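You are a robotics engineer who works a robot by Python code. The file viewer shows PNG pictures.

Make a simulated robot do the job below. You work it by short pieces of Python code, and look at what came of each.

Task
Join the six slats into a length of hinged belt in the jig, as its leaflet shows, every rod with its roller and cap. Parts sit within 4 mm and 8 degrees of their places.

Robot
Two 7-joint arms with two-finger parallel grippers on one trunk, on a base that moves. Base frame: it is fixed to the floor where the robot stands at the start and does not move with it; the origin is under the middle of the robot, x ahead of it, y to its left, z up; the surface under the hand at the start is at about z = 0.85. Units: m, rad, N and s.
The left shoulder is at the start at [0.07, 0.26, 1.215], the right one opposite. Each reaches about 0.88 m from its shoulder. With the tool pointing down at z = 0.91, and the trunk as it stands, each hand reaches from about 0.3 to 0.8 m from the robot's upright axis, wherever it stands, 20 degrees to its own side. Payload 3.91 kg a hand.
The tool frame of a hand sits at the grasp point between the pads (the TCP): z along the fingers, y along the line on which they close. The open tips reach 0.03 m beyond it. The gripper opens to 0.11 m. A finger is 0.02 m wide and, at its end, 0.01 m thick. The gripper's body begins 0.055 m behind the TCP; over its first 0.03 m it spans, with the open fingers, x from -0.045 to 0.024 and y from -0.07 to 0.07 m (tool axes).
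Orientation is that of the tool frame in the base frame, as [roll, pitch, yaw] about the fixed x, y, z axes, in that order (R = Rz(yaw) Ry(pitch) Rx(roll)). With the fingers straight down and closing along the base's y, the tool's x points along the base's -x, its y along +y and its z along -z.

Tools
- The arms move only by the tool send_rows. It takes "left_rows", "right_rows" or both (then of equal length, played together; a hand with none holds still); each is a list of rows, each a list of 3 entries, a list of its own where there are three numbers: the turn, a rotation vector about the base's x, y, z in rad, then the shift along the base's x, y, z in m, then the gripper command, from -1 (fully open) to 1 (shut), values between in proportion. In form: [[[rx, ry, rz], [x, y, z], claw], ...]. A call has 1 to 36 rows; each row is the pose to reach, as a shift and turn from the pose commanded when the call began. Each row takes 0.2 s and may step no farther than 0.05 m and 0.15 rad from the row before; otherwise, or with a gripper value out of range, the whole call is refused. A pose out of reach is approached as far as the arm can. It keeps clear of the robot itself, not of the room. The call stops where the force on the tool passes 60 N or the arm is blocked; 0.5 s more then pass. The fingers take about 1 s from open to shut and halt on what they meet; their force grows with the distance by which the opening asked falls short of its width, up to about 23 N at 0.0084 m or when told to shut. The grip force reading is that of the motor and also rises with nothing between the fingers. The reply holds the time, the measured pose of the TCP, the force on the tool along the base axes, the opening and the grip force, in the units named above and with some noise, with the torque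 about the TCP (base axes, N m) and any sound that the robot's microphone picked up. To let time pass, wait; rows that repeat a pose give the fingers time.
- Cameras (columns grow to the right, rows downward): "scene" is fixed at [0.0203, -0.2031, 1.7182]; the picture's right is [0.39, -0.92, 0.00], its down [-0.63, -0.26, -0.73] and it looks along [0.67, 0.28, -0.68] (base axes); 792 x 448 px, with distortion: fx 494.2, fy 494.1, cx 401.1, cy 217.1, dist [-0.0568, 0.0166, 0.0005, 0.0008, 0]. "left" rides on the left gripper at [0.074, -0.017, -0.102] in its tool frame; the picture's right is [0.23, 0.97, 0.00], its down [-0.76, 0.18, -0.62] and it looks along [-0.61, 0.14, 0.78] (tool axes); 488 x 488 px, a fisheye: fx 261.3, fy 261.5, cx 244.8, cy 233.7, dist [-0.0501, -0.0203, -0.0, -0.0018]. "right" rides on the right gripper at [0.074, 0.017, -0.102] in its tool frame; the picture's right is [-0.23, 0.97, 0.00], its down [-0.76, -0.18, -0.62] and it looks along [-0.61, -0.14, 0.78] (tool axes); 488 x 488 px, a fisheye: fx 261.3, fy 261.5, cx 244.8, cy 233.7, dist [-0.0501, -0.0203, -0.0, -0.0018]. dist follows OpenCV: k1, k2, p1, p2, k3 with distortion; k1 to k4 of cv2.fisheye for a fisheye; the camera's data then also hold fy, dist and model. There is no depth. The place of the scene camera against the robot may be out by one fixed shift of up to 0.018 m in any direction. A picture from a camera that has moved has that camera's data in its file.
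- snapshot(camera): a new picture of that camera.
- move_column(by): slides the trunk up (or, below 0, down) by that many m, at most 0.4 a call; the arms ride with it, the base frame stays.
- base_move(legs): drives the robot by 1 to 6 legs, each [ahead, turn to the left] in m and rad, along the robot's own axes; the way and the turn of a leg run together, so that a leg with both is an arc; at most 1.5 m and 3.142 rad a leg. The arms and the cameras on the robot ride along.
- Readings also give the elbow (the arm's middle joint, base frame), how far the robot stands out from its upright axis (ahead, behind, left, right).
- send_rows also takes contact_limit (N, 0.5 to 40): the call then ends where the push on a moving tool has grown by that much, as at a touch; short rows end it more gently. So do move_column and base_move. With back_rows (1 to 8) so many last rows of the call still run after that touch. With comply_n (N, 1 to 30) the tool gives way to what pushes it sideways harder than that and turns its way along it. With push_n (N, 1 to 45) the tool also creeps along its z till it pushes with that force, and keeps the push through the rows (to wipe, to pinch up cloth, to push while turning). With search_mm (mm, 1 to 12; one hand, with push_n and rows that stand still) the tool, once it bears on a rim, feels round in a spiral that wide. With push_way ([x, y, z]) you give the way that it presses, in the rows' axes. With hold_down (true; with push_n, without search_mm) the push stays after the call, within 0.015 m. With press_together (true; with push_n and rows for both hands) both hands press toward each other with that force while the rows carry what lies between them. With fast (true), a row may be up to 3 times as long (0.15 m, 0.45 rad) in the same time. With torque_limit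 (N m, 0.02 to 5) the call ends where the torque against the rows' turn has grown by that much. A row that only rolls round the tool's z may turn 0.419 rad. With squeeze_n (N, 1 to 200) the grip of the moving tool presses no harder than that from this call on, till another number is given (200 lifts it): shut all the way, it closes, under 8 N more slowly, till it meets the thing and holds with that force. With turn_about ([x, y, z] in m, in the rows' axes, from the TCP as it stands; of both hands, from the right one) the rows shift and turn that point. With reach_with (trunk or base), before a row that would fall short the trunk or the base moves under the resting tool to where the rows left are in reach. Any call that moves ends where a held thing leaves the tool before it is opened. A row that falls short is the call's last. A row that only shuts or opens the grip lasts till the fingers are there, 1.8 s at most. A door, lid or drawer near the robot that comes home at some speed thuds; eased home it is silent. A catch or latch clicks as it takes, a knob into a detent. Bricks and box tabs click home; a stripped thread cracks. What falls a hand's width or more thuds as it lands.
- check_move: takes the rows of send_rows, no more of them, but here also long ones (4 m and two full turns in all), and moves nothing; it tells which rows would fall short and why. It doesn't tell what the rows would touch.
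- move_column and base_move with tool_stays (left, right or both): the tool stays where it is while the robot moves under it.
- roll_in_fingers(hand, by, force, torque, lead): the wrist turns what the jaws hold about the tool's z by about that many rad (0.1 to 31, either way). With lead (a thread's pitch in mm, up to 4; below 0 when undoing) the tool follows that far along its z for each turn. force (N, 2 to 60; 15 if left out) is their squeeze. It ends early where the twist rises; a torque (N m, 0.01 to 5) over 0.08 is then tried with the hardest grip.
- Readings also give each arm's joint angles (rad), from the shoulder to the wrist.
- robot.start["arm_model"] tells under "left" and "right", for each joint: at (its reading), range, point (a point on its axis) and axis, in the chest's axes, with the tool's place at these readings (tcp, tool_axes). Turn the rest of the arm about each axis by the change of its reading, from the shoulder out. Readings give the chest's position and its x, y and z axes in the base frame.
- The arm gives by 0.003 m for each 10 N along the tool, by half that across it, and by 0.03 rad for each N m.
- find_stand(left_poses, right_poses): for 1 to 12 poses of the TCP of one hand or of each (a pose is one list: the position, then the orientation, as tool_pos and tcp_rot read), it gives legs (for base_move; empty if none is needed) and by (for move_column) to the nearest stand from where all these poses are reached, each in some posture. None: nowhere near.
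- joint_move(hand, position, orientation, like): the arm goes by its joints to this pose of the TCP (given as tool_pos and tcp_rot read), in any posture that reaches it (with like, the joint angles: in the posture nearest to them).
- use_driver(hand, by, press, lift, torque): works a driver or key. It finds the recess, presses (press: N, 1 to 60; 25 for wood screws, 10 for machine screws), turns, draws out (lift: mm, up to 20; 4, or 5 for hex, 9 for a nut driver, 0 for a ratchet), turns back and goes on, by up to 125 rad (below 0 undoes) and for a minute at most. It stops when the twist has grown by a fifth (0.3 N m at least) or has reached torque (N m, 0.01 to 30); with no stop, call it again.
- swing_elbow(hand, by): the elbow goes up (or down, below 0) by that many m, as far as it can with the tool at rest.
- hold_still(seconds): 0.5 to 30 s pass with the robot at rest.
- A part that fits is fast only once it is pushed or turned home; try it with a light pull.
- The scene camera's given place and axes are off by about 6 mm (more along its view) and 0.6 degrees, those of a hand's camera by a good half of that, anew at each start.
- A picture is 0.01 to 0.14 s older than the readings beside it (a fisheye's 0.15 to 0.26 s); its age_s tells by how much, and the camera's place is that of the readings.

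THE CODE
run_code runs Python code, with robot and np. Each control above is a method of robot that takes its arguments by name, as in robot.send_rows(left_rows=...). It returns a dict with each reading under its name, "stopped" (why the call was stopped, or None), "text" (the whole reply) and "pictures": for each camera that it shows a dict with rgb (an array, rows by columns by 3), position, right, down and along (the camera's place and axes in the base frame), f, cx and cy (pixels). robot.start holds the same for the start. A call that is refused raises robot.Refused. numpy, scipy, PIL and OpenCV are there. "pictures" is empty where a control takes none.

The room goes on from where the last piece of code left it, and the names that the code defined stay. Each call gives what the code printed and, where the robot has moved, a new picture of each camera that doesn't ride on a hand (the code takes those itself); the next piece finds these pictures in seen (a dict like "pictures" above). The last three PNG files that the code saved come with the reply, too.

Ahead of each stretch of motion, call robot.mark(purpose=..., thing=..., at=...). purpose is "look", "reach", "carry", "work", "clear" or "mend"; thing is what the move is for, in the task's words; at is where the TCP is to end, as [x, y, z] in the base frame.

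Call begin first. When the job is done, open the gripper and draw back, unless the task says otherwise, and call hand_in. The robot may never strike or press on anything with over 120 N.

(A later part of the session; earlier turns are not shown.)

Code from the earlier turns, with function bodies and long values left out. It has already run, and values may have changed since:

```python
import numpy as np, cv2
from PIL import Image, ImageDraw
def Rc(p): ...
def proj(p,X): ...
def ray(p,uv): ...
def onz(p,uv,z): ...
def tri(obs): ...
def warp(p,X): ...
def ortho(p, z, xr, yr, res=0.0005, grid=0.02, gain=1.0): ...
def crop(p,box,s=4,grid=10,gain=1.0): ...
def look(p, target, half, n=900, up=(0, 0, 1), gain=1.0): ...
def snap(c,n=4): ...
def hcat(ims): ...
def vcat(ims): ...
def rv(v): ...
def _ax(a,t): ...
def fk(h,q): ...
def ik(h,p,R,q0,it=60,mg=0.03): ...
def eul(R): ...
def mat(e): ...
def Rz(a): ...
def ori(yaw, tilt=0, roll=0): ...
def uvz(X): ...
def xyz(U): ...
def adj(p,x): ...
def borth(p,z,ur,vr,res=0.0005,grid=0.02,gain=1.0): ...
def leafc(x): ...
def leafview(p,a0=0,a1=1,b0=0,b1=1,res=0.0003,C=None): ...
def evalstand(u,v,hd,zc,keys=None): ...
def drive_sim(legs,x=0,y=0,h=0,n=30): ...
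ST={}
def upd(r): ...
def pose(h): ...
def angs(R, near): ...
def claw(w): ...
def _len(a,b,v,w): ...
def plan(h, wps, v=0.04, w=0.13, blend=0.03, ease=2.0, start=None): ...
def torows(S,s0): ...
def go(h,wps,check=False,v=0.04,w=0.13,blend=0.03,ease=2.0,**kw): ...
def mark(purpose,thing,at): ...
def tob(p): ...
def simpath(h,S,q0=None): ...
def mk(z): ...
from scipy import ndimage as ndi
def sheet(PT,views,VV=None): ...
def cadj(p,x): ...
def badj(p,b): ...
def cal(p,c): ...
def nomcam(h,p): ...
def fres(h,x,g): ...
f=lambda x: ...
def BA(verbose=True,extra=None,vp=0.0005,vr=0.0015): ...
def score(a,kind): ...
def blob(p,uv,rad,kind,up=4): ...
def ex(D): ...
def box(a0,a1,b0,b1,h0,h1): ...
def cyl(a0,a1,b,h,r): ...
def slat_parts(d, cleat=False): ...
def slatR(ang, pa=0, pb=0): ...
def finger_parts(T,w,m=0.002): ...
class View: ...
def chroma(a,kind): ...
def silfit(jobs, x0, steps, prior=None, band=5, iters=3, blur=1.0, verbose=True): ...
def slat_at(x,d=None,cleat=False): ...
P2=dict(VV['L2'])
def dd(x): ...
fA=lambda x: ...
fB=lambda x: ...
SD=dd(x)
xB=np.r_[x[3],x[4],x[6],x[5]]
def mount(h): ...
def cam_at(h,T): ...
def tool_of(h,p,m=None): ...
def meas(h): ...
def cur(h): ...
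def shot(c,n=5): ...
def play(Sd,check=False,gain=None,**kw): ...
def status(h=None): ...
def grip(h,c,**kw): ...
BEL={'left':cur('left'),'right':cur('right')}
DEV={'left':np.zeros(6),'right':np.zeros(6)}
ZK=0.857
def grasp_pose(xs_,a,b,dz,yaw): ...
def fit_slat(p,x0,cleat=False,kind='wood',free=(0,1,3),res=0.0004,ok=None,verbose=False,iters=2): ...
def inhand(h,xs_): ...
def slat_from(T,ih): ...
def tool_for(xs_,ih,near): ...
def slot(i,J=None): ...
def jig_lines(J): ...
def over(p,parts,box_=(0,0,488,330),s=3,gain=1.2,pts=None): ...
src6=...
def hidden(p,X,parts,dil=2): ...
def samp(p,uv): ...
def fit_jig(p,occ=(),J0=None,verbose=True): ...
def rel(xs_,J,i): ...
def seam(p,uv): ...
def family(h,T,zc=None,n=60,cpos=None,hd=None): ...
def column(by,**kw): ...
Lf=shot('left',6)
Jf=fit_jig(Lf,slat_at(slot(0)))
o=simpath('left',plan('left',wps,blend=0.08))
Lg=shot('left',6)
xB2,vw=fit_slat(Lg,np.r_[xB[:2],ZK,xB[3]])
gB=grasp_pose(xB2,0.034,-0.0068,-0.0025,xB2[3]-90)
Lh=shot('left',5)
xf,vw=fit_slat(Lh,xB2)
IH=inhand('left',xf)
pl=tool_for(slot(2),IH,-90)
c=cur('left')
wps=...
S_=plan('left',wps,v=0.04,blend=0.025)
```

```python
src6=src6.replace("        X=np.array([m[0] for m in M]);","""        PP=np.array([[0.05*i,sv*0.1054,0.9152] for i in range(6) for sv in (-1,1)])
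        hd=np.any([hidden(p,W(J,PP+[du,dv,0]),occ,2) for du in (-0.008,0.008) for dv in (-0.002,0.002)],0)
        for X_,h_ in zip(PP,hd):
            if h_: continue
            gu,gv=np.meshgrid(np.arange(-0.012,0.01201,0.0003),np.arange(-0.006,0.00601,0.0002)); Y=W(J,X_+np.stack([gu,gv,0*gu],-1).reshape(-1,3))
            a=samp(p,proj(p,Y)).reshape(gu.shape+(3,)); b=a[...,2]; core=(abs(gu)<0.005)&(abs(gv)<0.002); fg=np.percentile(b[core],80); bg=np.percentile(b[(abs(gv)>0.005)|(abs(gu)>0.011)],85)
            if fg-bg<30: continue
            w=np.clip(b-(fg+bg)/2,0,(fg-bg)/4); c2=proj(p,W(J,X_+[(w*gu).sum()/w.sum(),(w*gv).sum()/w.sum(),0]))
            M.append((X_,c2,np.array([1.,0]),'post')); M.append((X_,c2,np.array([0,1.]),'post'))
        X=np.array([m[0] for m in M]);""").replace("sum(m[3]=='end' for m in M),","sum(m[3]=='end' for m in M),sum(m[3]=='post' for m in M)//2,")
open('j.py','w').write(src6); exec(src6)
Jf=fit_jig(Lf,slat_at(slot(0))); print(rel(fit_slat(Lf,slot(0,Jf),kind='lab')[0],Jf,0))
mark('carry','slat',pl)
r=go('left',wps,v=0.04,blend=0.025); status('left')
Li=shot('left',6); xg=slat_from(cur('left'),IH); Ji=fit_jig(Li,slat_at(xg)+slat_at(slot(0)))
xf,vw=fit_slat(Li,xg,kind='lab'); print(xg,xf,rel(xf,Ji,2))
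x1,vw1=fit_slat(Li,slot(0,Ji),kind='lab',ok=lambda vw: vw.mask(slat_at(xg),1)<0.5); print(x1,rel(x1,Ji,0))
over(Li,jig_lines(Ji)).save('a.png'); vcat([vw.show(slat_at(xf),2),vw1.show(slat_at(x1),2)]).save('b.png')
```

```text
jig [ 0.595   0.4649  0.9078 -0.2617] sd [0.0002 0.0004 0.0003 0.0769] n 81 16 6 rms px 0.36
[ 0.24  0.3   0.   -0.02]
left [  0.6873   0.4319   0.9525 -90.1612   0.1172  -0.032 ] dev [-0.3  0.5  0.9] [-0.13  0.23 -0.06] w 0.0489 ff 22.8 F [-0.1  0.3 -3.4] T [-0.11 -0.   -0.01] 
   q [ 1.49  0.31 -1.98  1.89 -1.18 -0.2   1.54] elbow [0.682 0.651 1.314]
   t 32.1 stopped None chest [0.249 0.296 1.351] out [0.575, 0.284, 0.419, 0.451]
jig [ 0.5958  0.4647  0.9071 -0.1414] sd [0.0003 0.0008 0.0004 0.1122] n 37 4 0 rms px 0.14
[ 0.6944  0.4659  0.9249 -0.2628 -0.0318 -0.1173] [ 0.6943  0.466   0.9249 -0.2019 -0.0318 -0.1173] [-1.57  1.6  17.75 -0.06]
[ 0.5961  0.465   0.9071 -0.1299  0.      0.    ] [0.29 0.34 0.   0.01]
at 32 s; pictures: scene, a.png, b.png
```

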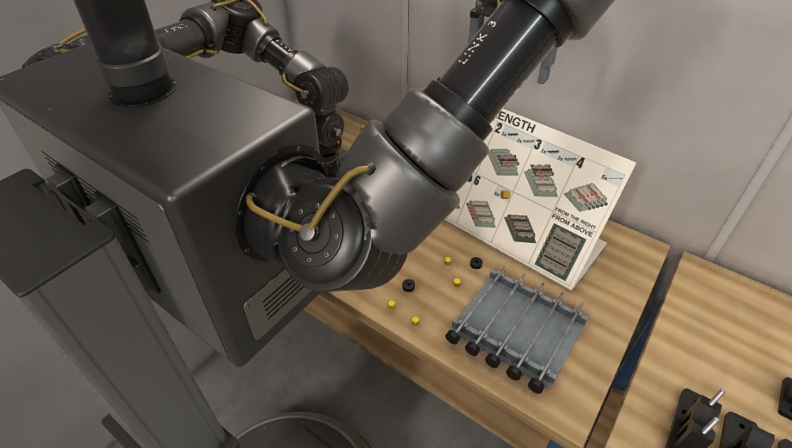

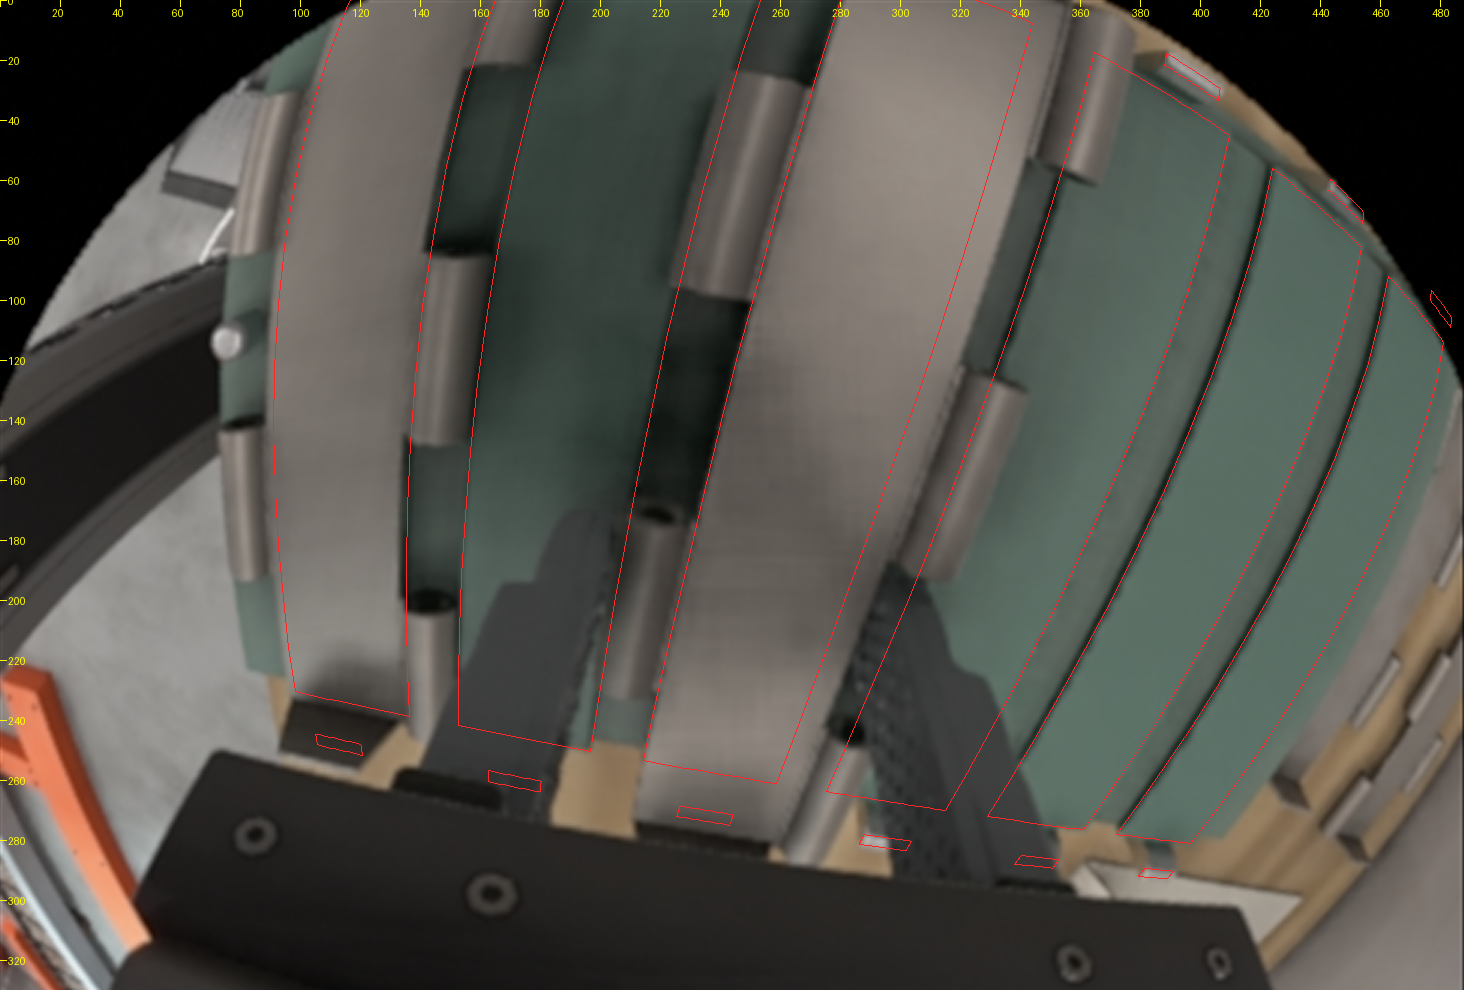

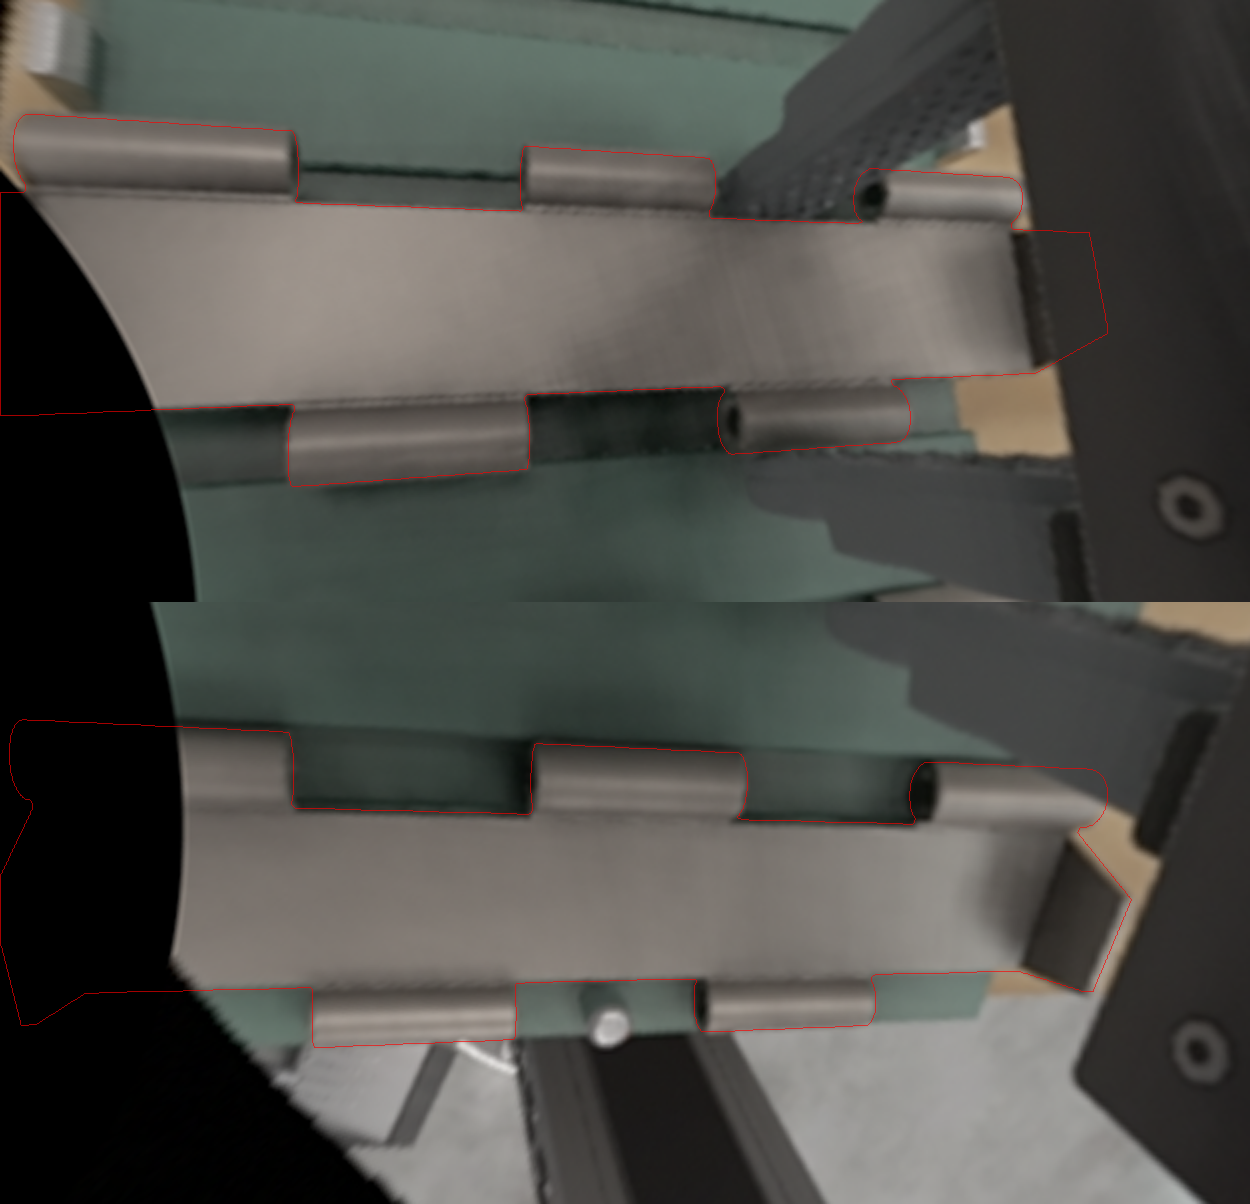

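```python
IH=inhand('left',xf); tg=np.array([0.6960,0.4649,0.9074,-0.14])
pl=tool_for(tg,IH,-90); print(pl)
r=go('left',[np.r_[pl+[0,0,0.010,0,0,0],1,0.012],np.r_[pl,1,0.006]],blend=0.004,ease=1.0); status('left')
def check_seat(i,ref,placed):
    p=shot('left',5); xg=slat_from(cur('left'),IH); J=fit_jig(p,slat_at(xg)+sum([slat_at(slot(k)) for k in placed],[]))
    xf,vw=fit_slat(p,xg,kind='lab'); x1,vw1=fit_slat(p,slot(ref,J),kind='lab',ok=lambda vw: vw.mask(slat_at(xg),1)<0.5)
    print('held',rel(xf,J,i),'ref',rel(x1,J,ref)); return p,J
Lj,Jj=check_seat(2,0,[0]); crop(Lj,(0,0,488,330),s=3,grid=20,gain=1.3).save('a.png')
```

```text
[  0.689    0.4307   0.9349 -90.0992  -0.      -0.0001]
left [  0.689    0.4307   0.9349 -90.0992  -0.      -0.0001] dev [ 0.8  0.4 -0.8] [-0.03  0.21 -0.05] w 0.0489 ff 23.4 F [ 0.9  2.1 -3.6] T [-0.06  0.01  0.06] 
   q [ 1.46  0.3  -1.99  1.84 -1.16 -0.22  1.51] elbow [0.686 0.644 1.297]
   t 33.4 stopped None chest [0.248 0.298 1.352] out [0.575, 0.284, 0.417, 0.45]
jig [ 0.5945  0.4661  0.9082 -0.2325] sd [0.0003 0.002  0.0003 0.1267] n 33 0 0 rms px 0.09
held [ 1.54 -0.81 -0.85  0.14] ref [ 0.92 -0.93  0.    0.04]
at 33 s; pictures: scene, a.png
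```

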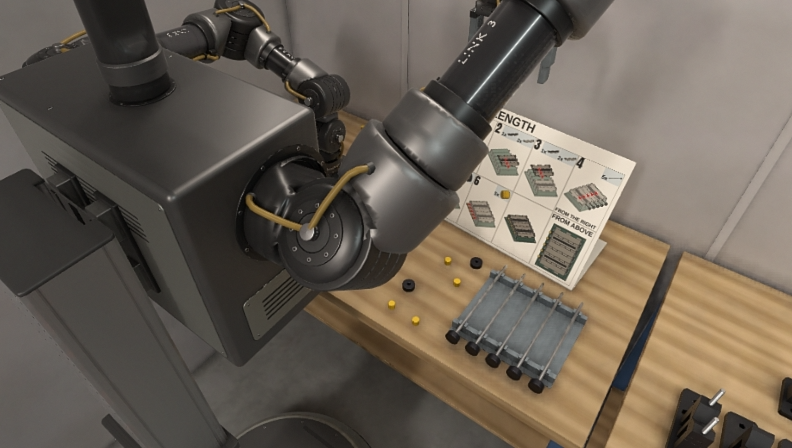

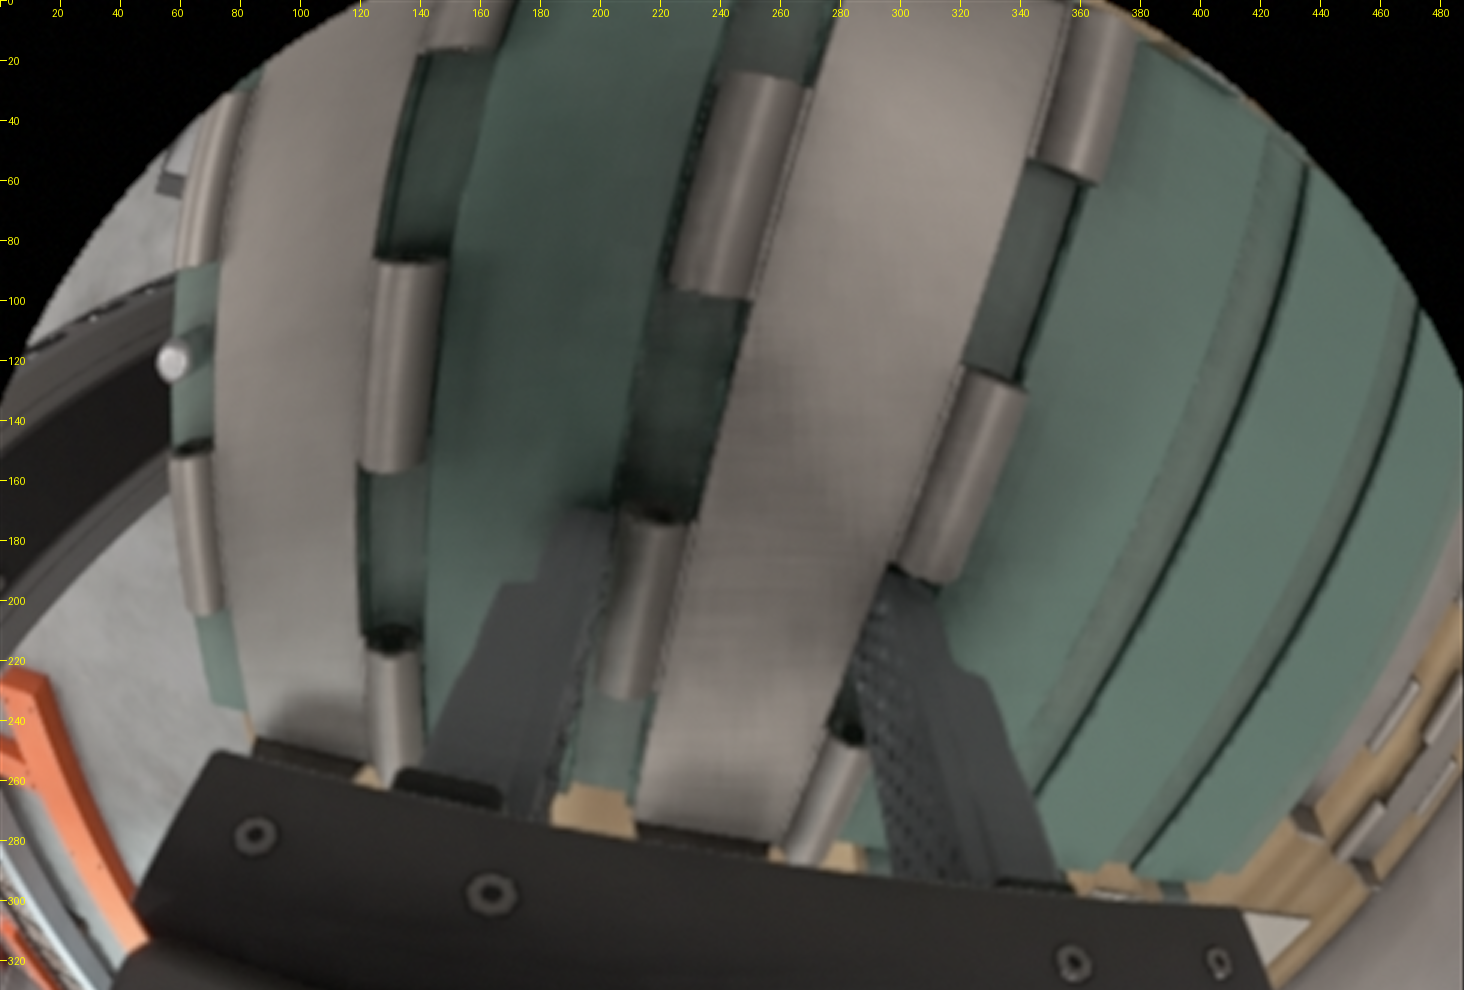

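```python
c=cur('left'); c2=c+[-0.0006,0,-0.0007,0,0,0]
r=play({'left':np.array([np.r_[c2,1]])}); status('left')
mark('clear','slat',c+[0,0,0.04,0,0,0])
r=grip('left',claw(0.056))
SD.update(Lc=0.18,Wc=0.012,hc=0.018)
xD,vw=fit_slat(P2,[0.918,0.748,ZK,70],cleat=True,res=0.0006,iters=4); xC,vw2=fit_slat(P2,[0.872,0.878,ZK,-88],cleat=True,res=0.0006,iters=4); print(xD,xC)
xD2,vw3=fit_slat(Lg,xD,cleat=True,iters=3); xC2,vw4=fit_slat(Lg,xC,cleat=True,iters=3); print(xD2,xC2)
vcat([vw.show(slat_at(xD,None,True)[-1:],2.5),vw2.show(slat_at(xC,None,True)[-1:],2.5)]).save('a.png')
vcat([vw3.show(slat_at(xD2,None,True),2,each=True),vw4.show(slat_at(xC2,None,True),2,each=True)]).save('b.png')
```

```text
left [  0.6884   0.4307   0.9342 -90.0992  -0.      -0.0001] dev [ 1.   0.3 -0.5] [-0.07  0.1  -0.05] w 0.0489 ff 23.2 F [ 0.5  2.  -1. ] T [-0.04  0.1   0.05] 
   q [ 1.46  0.3  -1.99  1.84 -1.16 -0.22  1.51] elbow [0.686 0.644 1.297]
   t 33.9 stopped None chest [0.248 0.298 1.352] out [0.575, 0.284, 0.416, 0.45]
[ 0.9162  0.7429  0.857  71.5373  0.      0.    ] [  0.8732   0.8751   0.857  -92.1443   0.       0.    ]
[ 0.9187  0.7439  0.857  72.2047  0.      0.    ] [  0.8747   0.8772   0.857  -91.9863   0.       0.    ]
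at 35 s; pictures: scene, a.png, b.png
```

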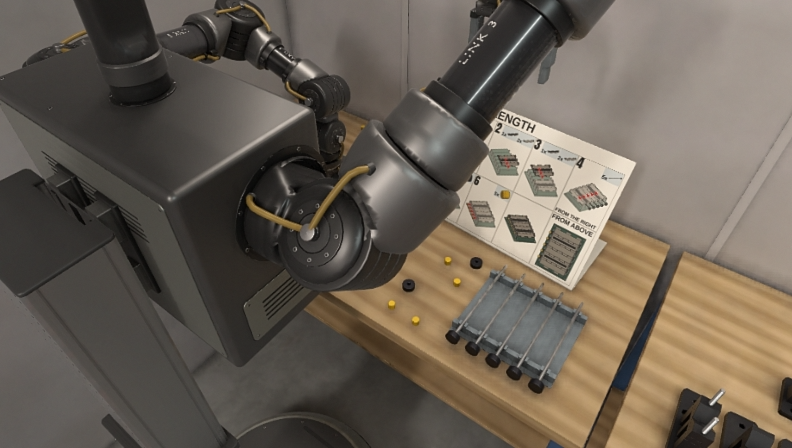

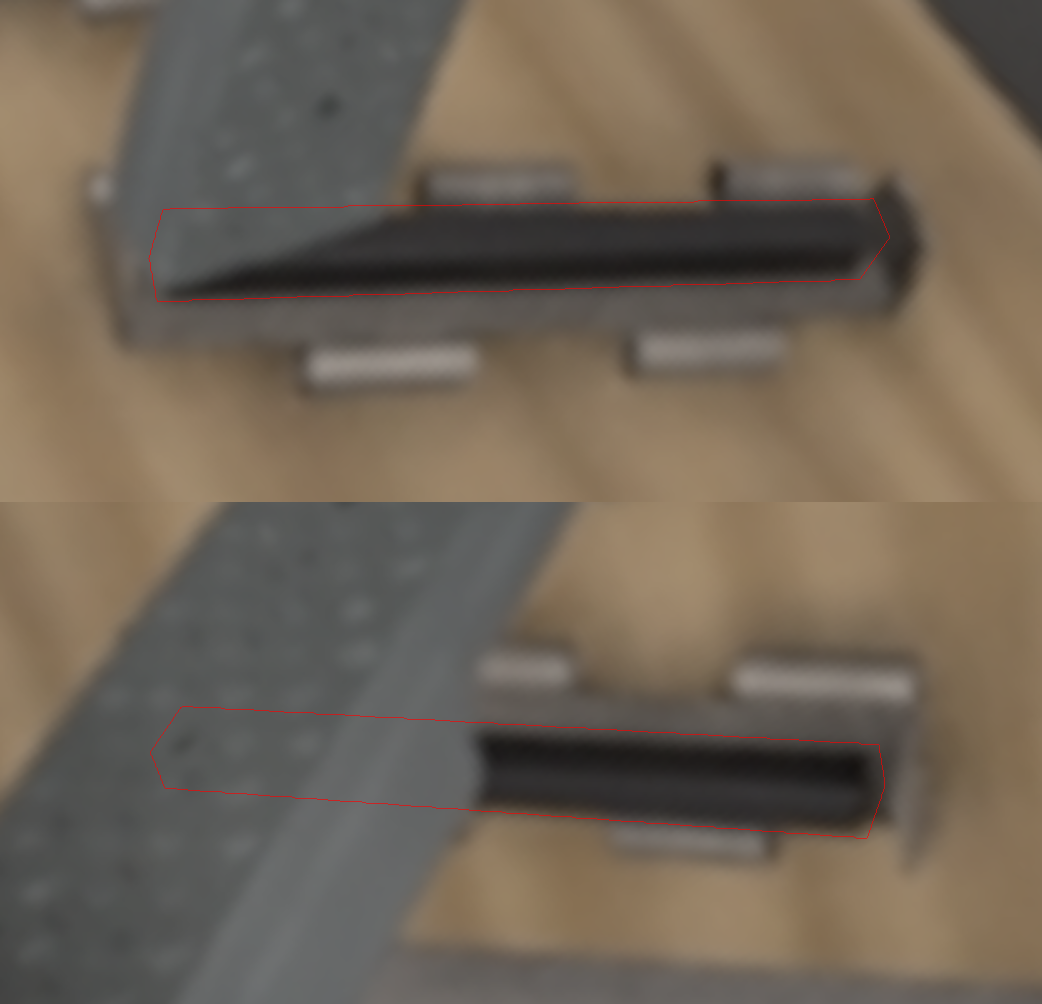

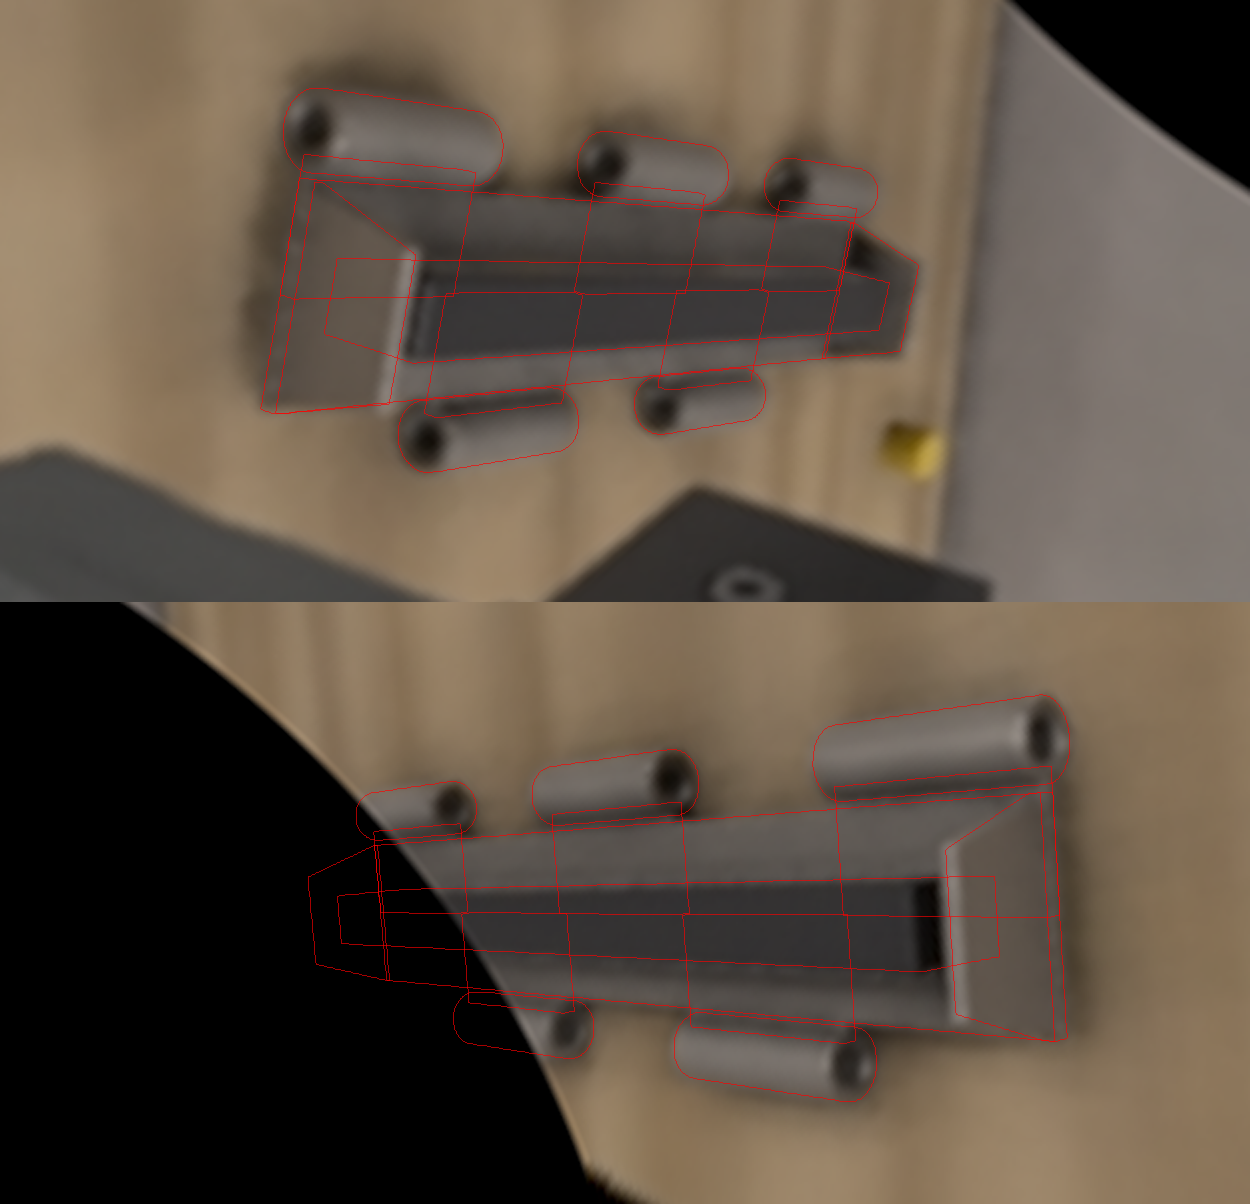

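```python
SD.update(Lc=0.176,Wc=0.012,hc=0.016,Ww=0.023)
c=cur('left'); gD=grasp_pose(np.r_[0.918,0.7435,ZK,72],0,0,0.0075,-18)
wps=[np.r_[c[:2],c[2]+0.045,c[3:],claw(0.056),0.03],np.r_[gD+[0,0,0.035+0.137,0,0,0],claw(0.034)]]
print(go('left',wps,check=True)['text'])
mark('reach','slat with cleat',gD)
r=go('left',wps,blend=0.02); status('left')
Lk=shot('left',5)
r=column(-0.137); status('left')
Ll=shot('left',6); xD3,vw=fit_slat(Ll,xD2,cleat=True,iters=3); print(xD3,fit_slat(Ll,xD3,cleat=True,free=(0,1,2,3))[0])
vw.show(slat_at(xD3,None,True)[-1:],2).save('a.png'); crop(Lk,(0,0,488,330),s=2,grid=20,gain=1.2).save('b.png')
```

```text
every row is in reach
left [  0.9178   0.7441   1.0664 -17.8654  -0.0329  -0.0258] dev [-0.4  1.2 -0.3] [ 0.27 -0.07 -0.05] w 0.0347 ff 0.0 F [-0.1  0.7  0.5] T [0.01 0.04 0.03] 
   q [ 1.63  0.37 -2.28  0.47 -1.28  0.64  1.43] elbow [0.679 0.673 1.353]
   t 37.9 stopped None chest [0.25  0.298 1.351] out [0.717, 0.284, 0.507, 0.45]
left [  0.9176   0.744    0.9295 -17.8465  -0.0027  -0.0005] dev [-0.3 -0.2  0.3] [0.03 0.05 0.04] w 0.0347 ff 0.1 F [0.2 0.  0.2] T [-0.02 -0.01 -0.01] 
   q [ 1.64  0.37 -2.28  0.47 -1.28  0.63  1.43] elbow [0.679 0.677 1.218]
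   t 40.2 stopped None chest [0.249 0.297 1.216] out [0.717, 0.284, 0.507, 0.449]
[ 0.9155  0.7427  0.857  71.6395  0.      0.    ] [ 0.9152  0.7427  0.8579 71.6035  0.      0.    ]
at 40 s; pictures: scene, a.png, b.png
```

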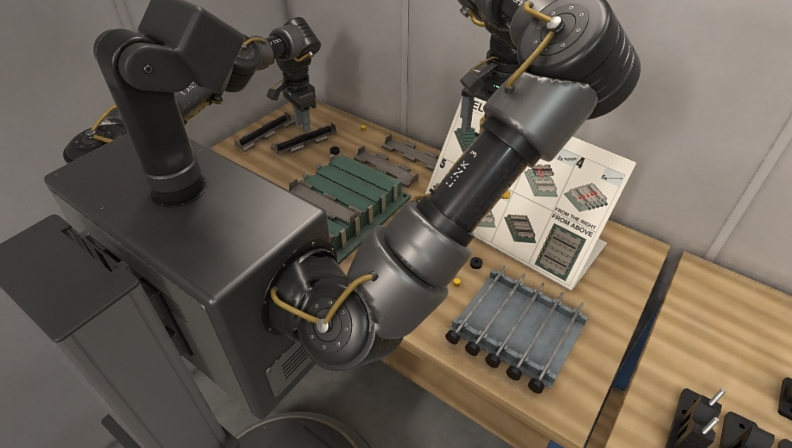

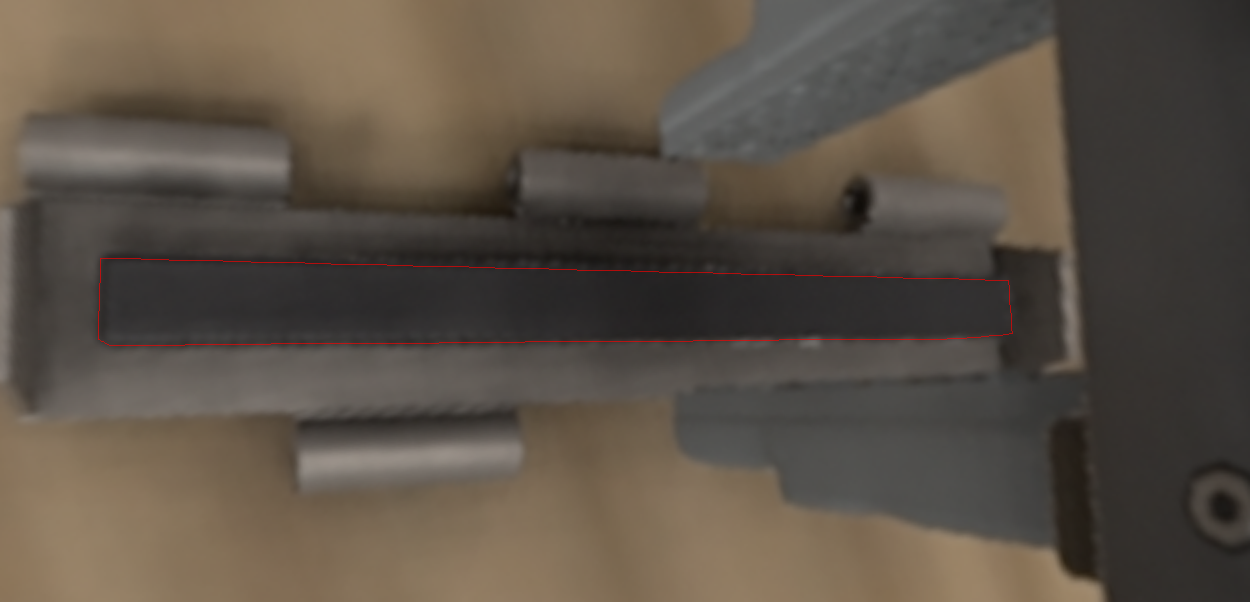

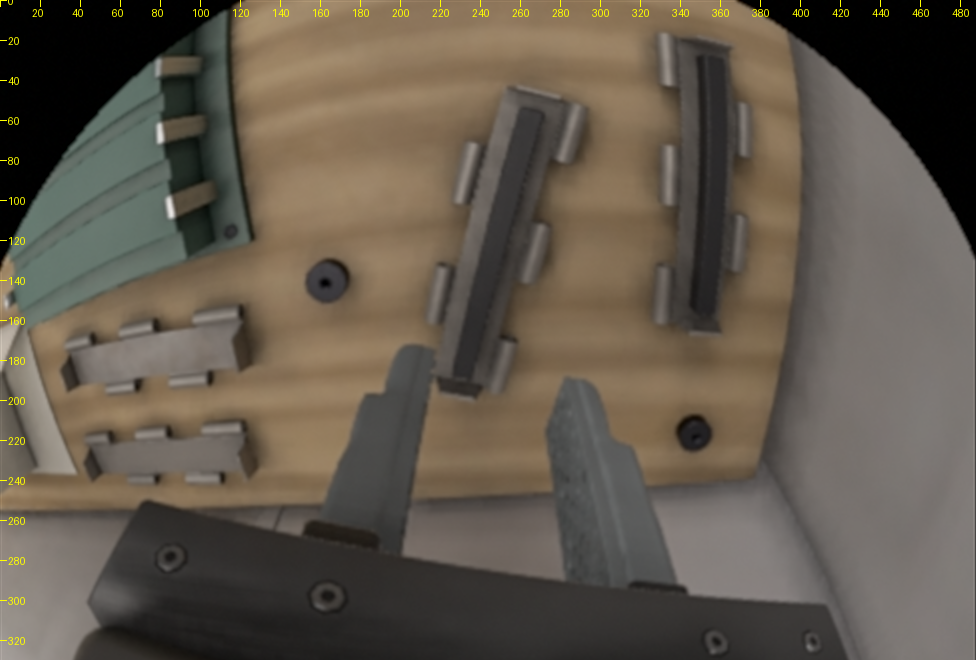

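```python
gD=grasp_pose(xD3,0,0,0.0078,xD3[3]-90)
r=go('left',[np.r_[gD+[0,0,0.016,0,0,0],claw(0.030),0.02],np.r_[gD,claw(0.026),0.012]],blend=0.008,ease=1.5)
r=grip('left',1.0); status('left')
Lm=shot('left',5); xf,vw=fit_slat(Lm,xD3,cleat=True); print(xf); IH=inhand('left',xf); print(IH[0])
vw.show(slat_at(xf,None,True),2).save('a.png')
pl=tool_for(slot(1),IH,-90); c=cur('left'); print(pl)
wps=[np.r_[c[:3]+[-0.003,0,0.04],c[3:],1,0.025],np.r_[0.87,0.71,0.995,c[3]-12,0,0,1],np.r_[pl[:2],0.995,pl[3:],1],np.r_[pl[:2],pl[2]+0.019,pl[3:],1,0.02]]
def clearance(S_,IH,obst):
    # least gap (m) between the held slat's corners and some boxes
    best=9
    for a,b in zip(S_[:-1],S_[1:]):
        for t in (0,0.33,0.66):
            x_=slat_from(a[:6]*(1-t)+b[:6]*t,IH); R=slatR(*x_[3:])
            Q=np.array([[aa,bb,-0.0063] for aa in np.linspace(-.1,.1,21) for bb in (-0.031,0,0.031)])@R.T+x_[:3]
            for lo,hi in obst: best=min(best,np.linalg.norm(np.maximum(np.maximum(np.array(lo)-Q,Q-np.array(hi)),0),axis=1).min())
    return best
S_=plan('left',wps,blend=0.025); print(clearance(S_[:-3],IH,[((0.56,0.355,0.85),(0.88,0.575,0.93)),((0.77,0.845,0.85),(0.98,0.91,0.88))]), go('left',wps,check=True)['text'])
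```

```text
left [  0.9155   0.7427   0.8948 -18.3605   0.       0.    ] dev [ 0.2  0.2 -0.3] [-0.21 -0.16 -0.04] w 0.0139 ff 23.1 F [-0.4 -0.2  0.2] T [-0.04 -0.08  0.  ] 
   q [ 1.57  0.37 -2.27  0.45 -1.22  0.62  1.44] elbow [0.682 0.67  1.191]
   t 42.1 stopped None chest [0.25  0.297 1.215] out [0.716, 0.284, 0.506, 0.45]
[ 0.9158  0.7427  0.857  71.9291  0.      0.    ]
[-0.0002  0.0001  0.0378]
[  0.6444   0.4662   0.9463 -90.4896  -0.       0.    ]
0.020873077513552496 every row is in reach
at 42 s; pictures: scene, a.png
```

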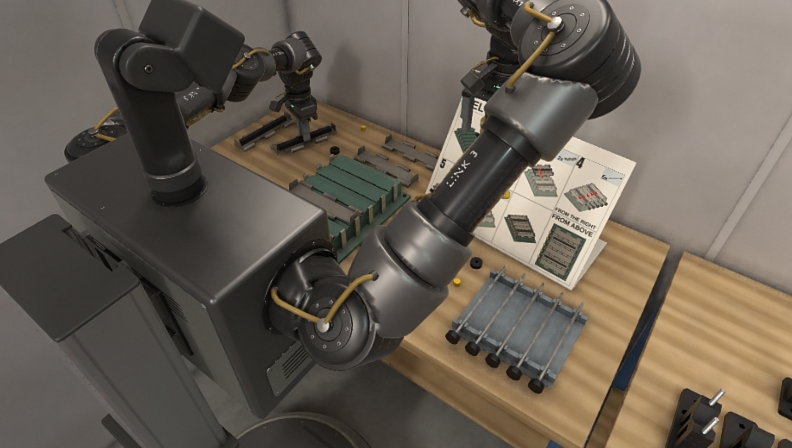

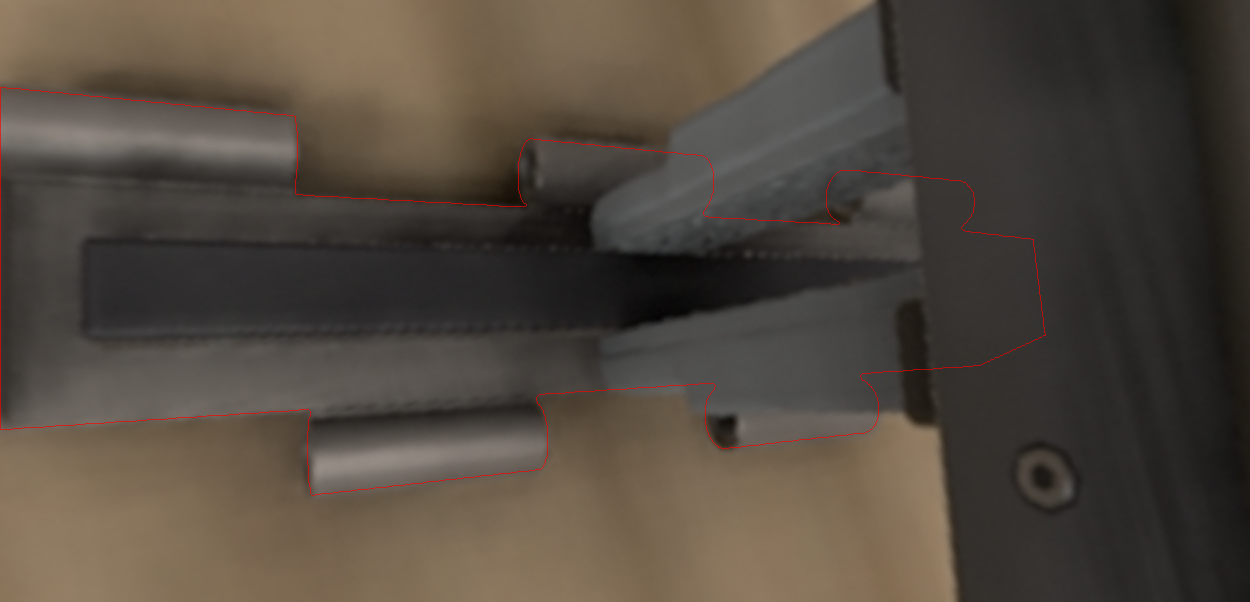

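```python
SD.update(Wc=0.014)
xf[3]=cur('left')[3]+90+0.12; xf,vw=fit_slat(Lm,xf,cleat=True,free=(0,1)); IH=inhand('left',xf); pl=tool_for(slot(1),IH,-90)
wps=[np.r_[c[:3]+[-0.003,0,0.04],c[3:],1,0.025],np.r_[0.87,0.71,0.995,c[3]-12,0,0,1],np.r_[pl[:2],0.995,pl[3:],1],np.r_[pl[:2],pl[2]+0.021,pl[3:],1,0.02]]
mark('carry','slat with cleat',pl)
r=go('left',wps,blend=0.025); status('left')
Ln=shot('left',8); xg=slat_from(cur('left'),IH); Jn=fit_jig(Ln,slat_at(xg,None,True)+slat_at(slot(0))+slat_at(slot(2)))
okf=lambda vw: ndi.binary_dilation(vw.mask(slat_at(xg,None,True),1)>0.5,iterations=6)==0
x1,vw1=fit_slat(Ln,slot(0,Jn),kind='lab',ok=okf); x3,vw3=fit_slat(Ln,slot(2,Jn),kind='lab',ok=okf); print(xg,x1,x3,rel(x1,Jn,0),rel(x3,Jn,2),rel(xg,Jn,1))
vw=View(Ln,xg[:3],0.125,0.09,0.0003,ax=[0,-1,0]); 
im=vw.show(slat_at(xg,None,True),1.7); a=np.array(im); 
for x_ in (x1,x3):
    m=cv2.resize(vw.mask(slat_at(x_)),a.shape[1::-1])>0.5; e=m^ndi.binary_erosion(m); a[e]=(0,255,255)
Image.fromarray(a).save('a.png'); vw.show(None,1.7).save('b.png')
```

```text
left [  0.6443   0.4658   0.9668 -90.2774  -0.035   -0.0171] dev [-0.4 -0.6 -1. ] [ 0.09 -0.07 -0.03] w 0.0139 ff 22.9 F [ 0.2 -0.3 -4.4] T [-0.03  0.    0.02] 
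   q [ 1.9   0.42 -1.96  2.3  -1.18  0.06  1.83] elbow [0.661 0.684 1.321]
   t 45.6 stopped None chest [0.25  0.296 1.216] out [0.575, 0.284, 0.46, 0.451]
jig [ 0.5943  0.4671  0.9092 -0.1124] sd [0.0004 0.0004 0.0004 0.0983] n 43 6 3 rms px 0.65
[ 0.6443  0.4656  0.929  -0.1574 -0.017   0.035 ] [ 0.5934  0.4651  0.9092 -0.7216  0.      0.    ] [ 0.6951  0.4647  0.9092 -0.3451  0.      0.    ] [-0.88 -2.03  0.   -0.61] [ 0.77 -2.23  0.   -0.23] [-0.01 -1.39 19.86 -0.04]
at 46 s; pictures: scene, a.png, b.png
```

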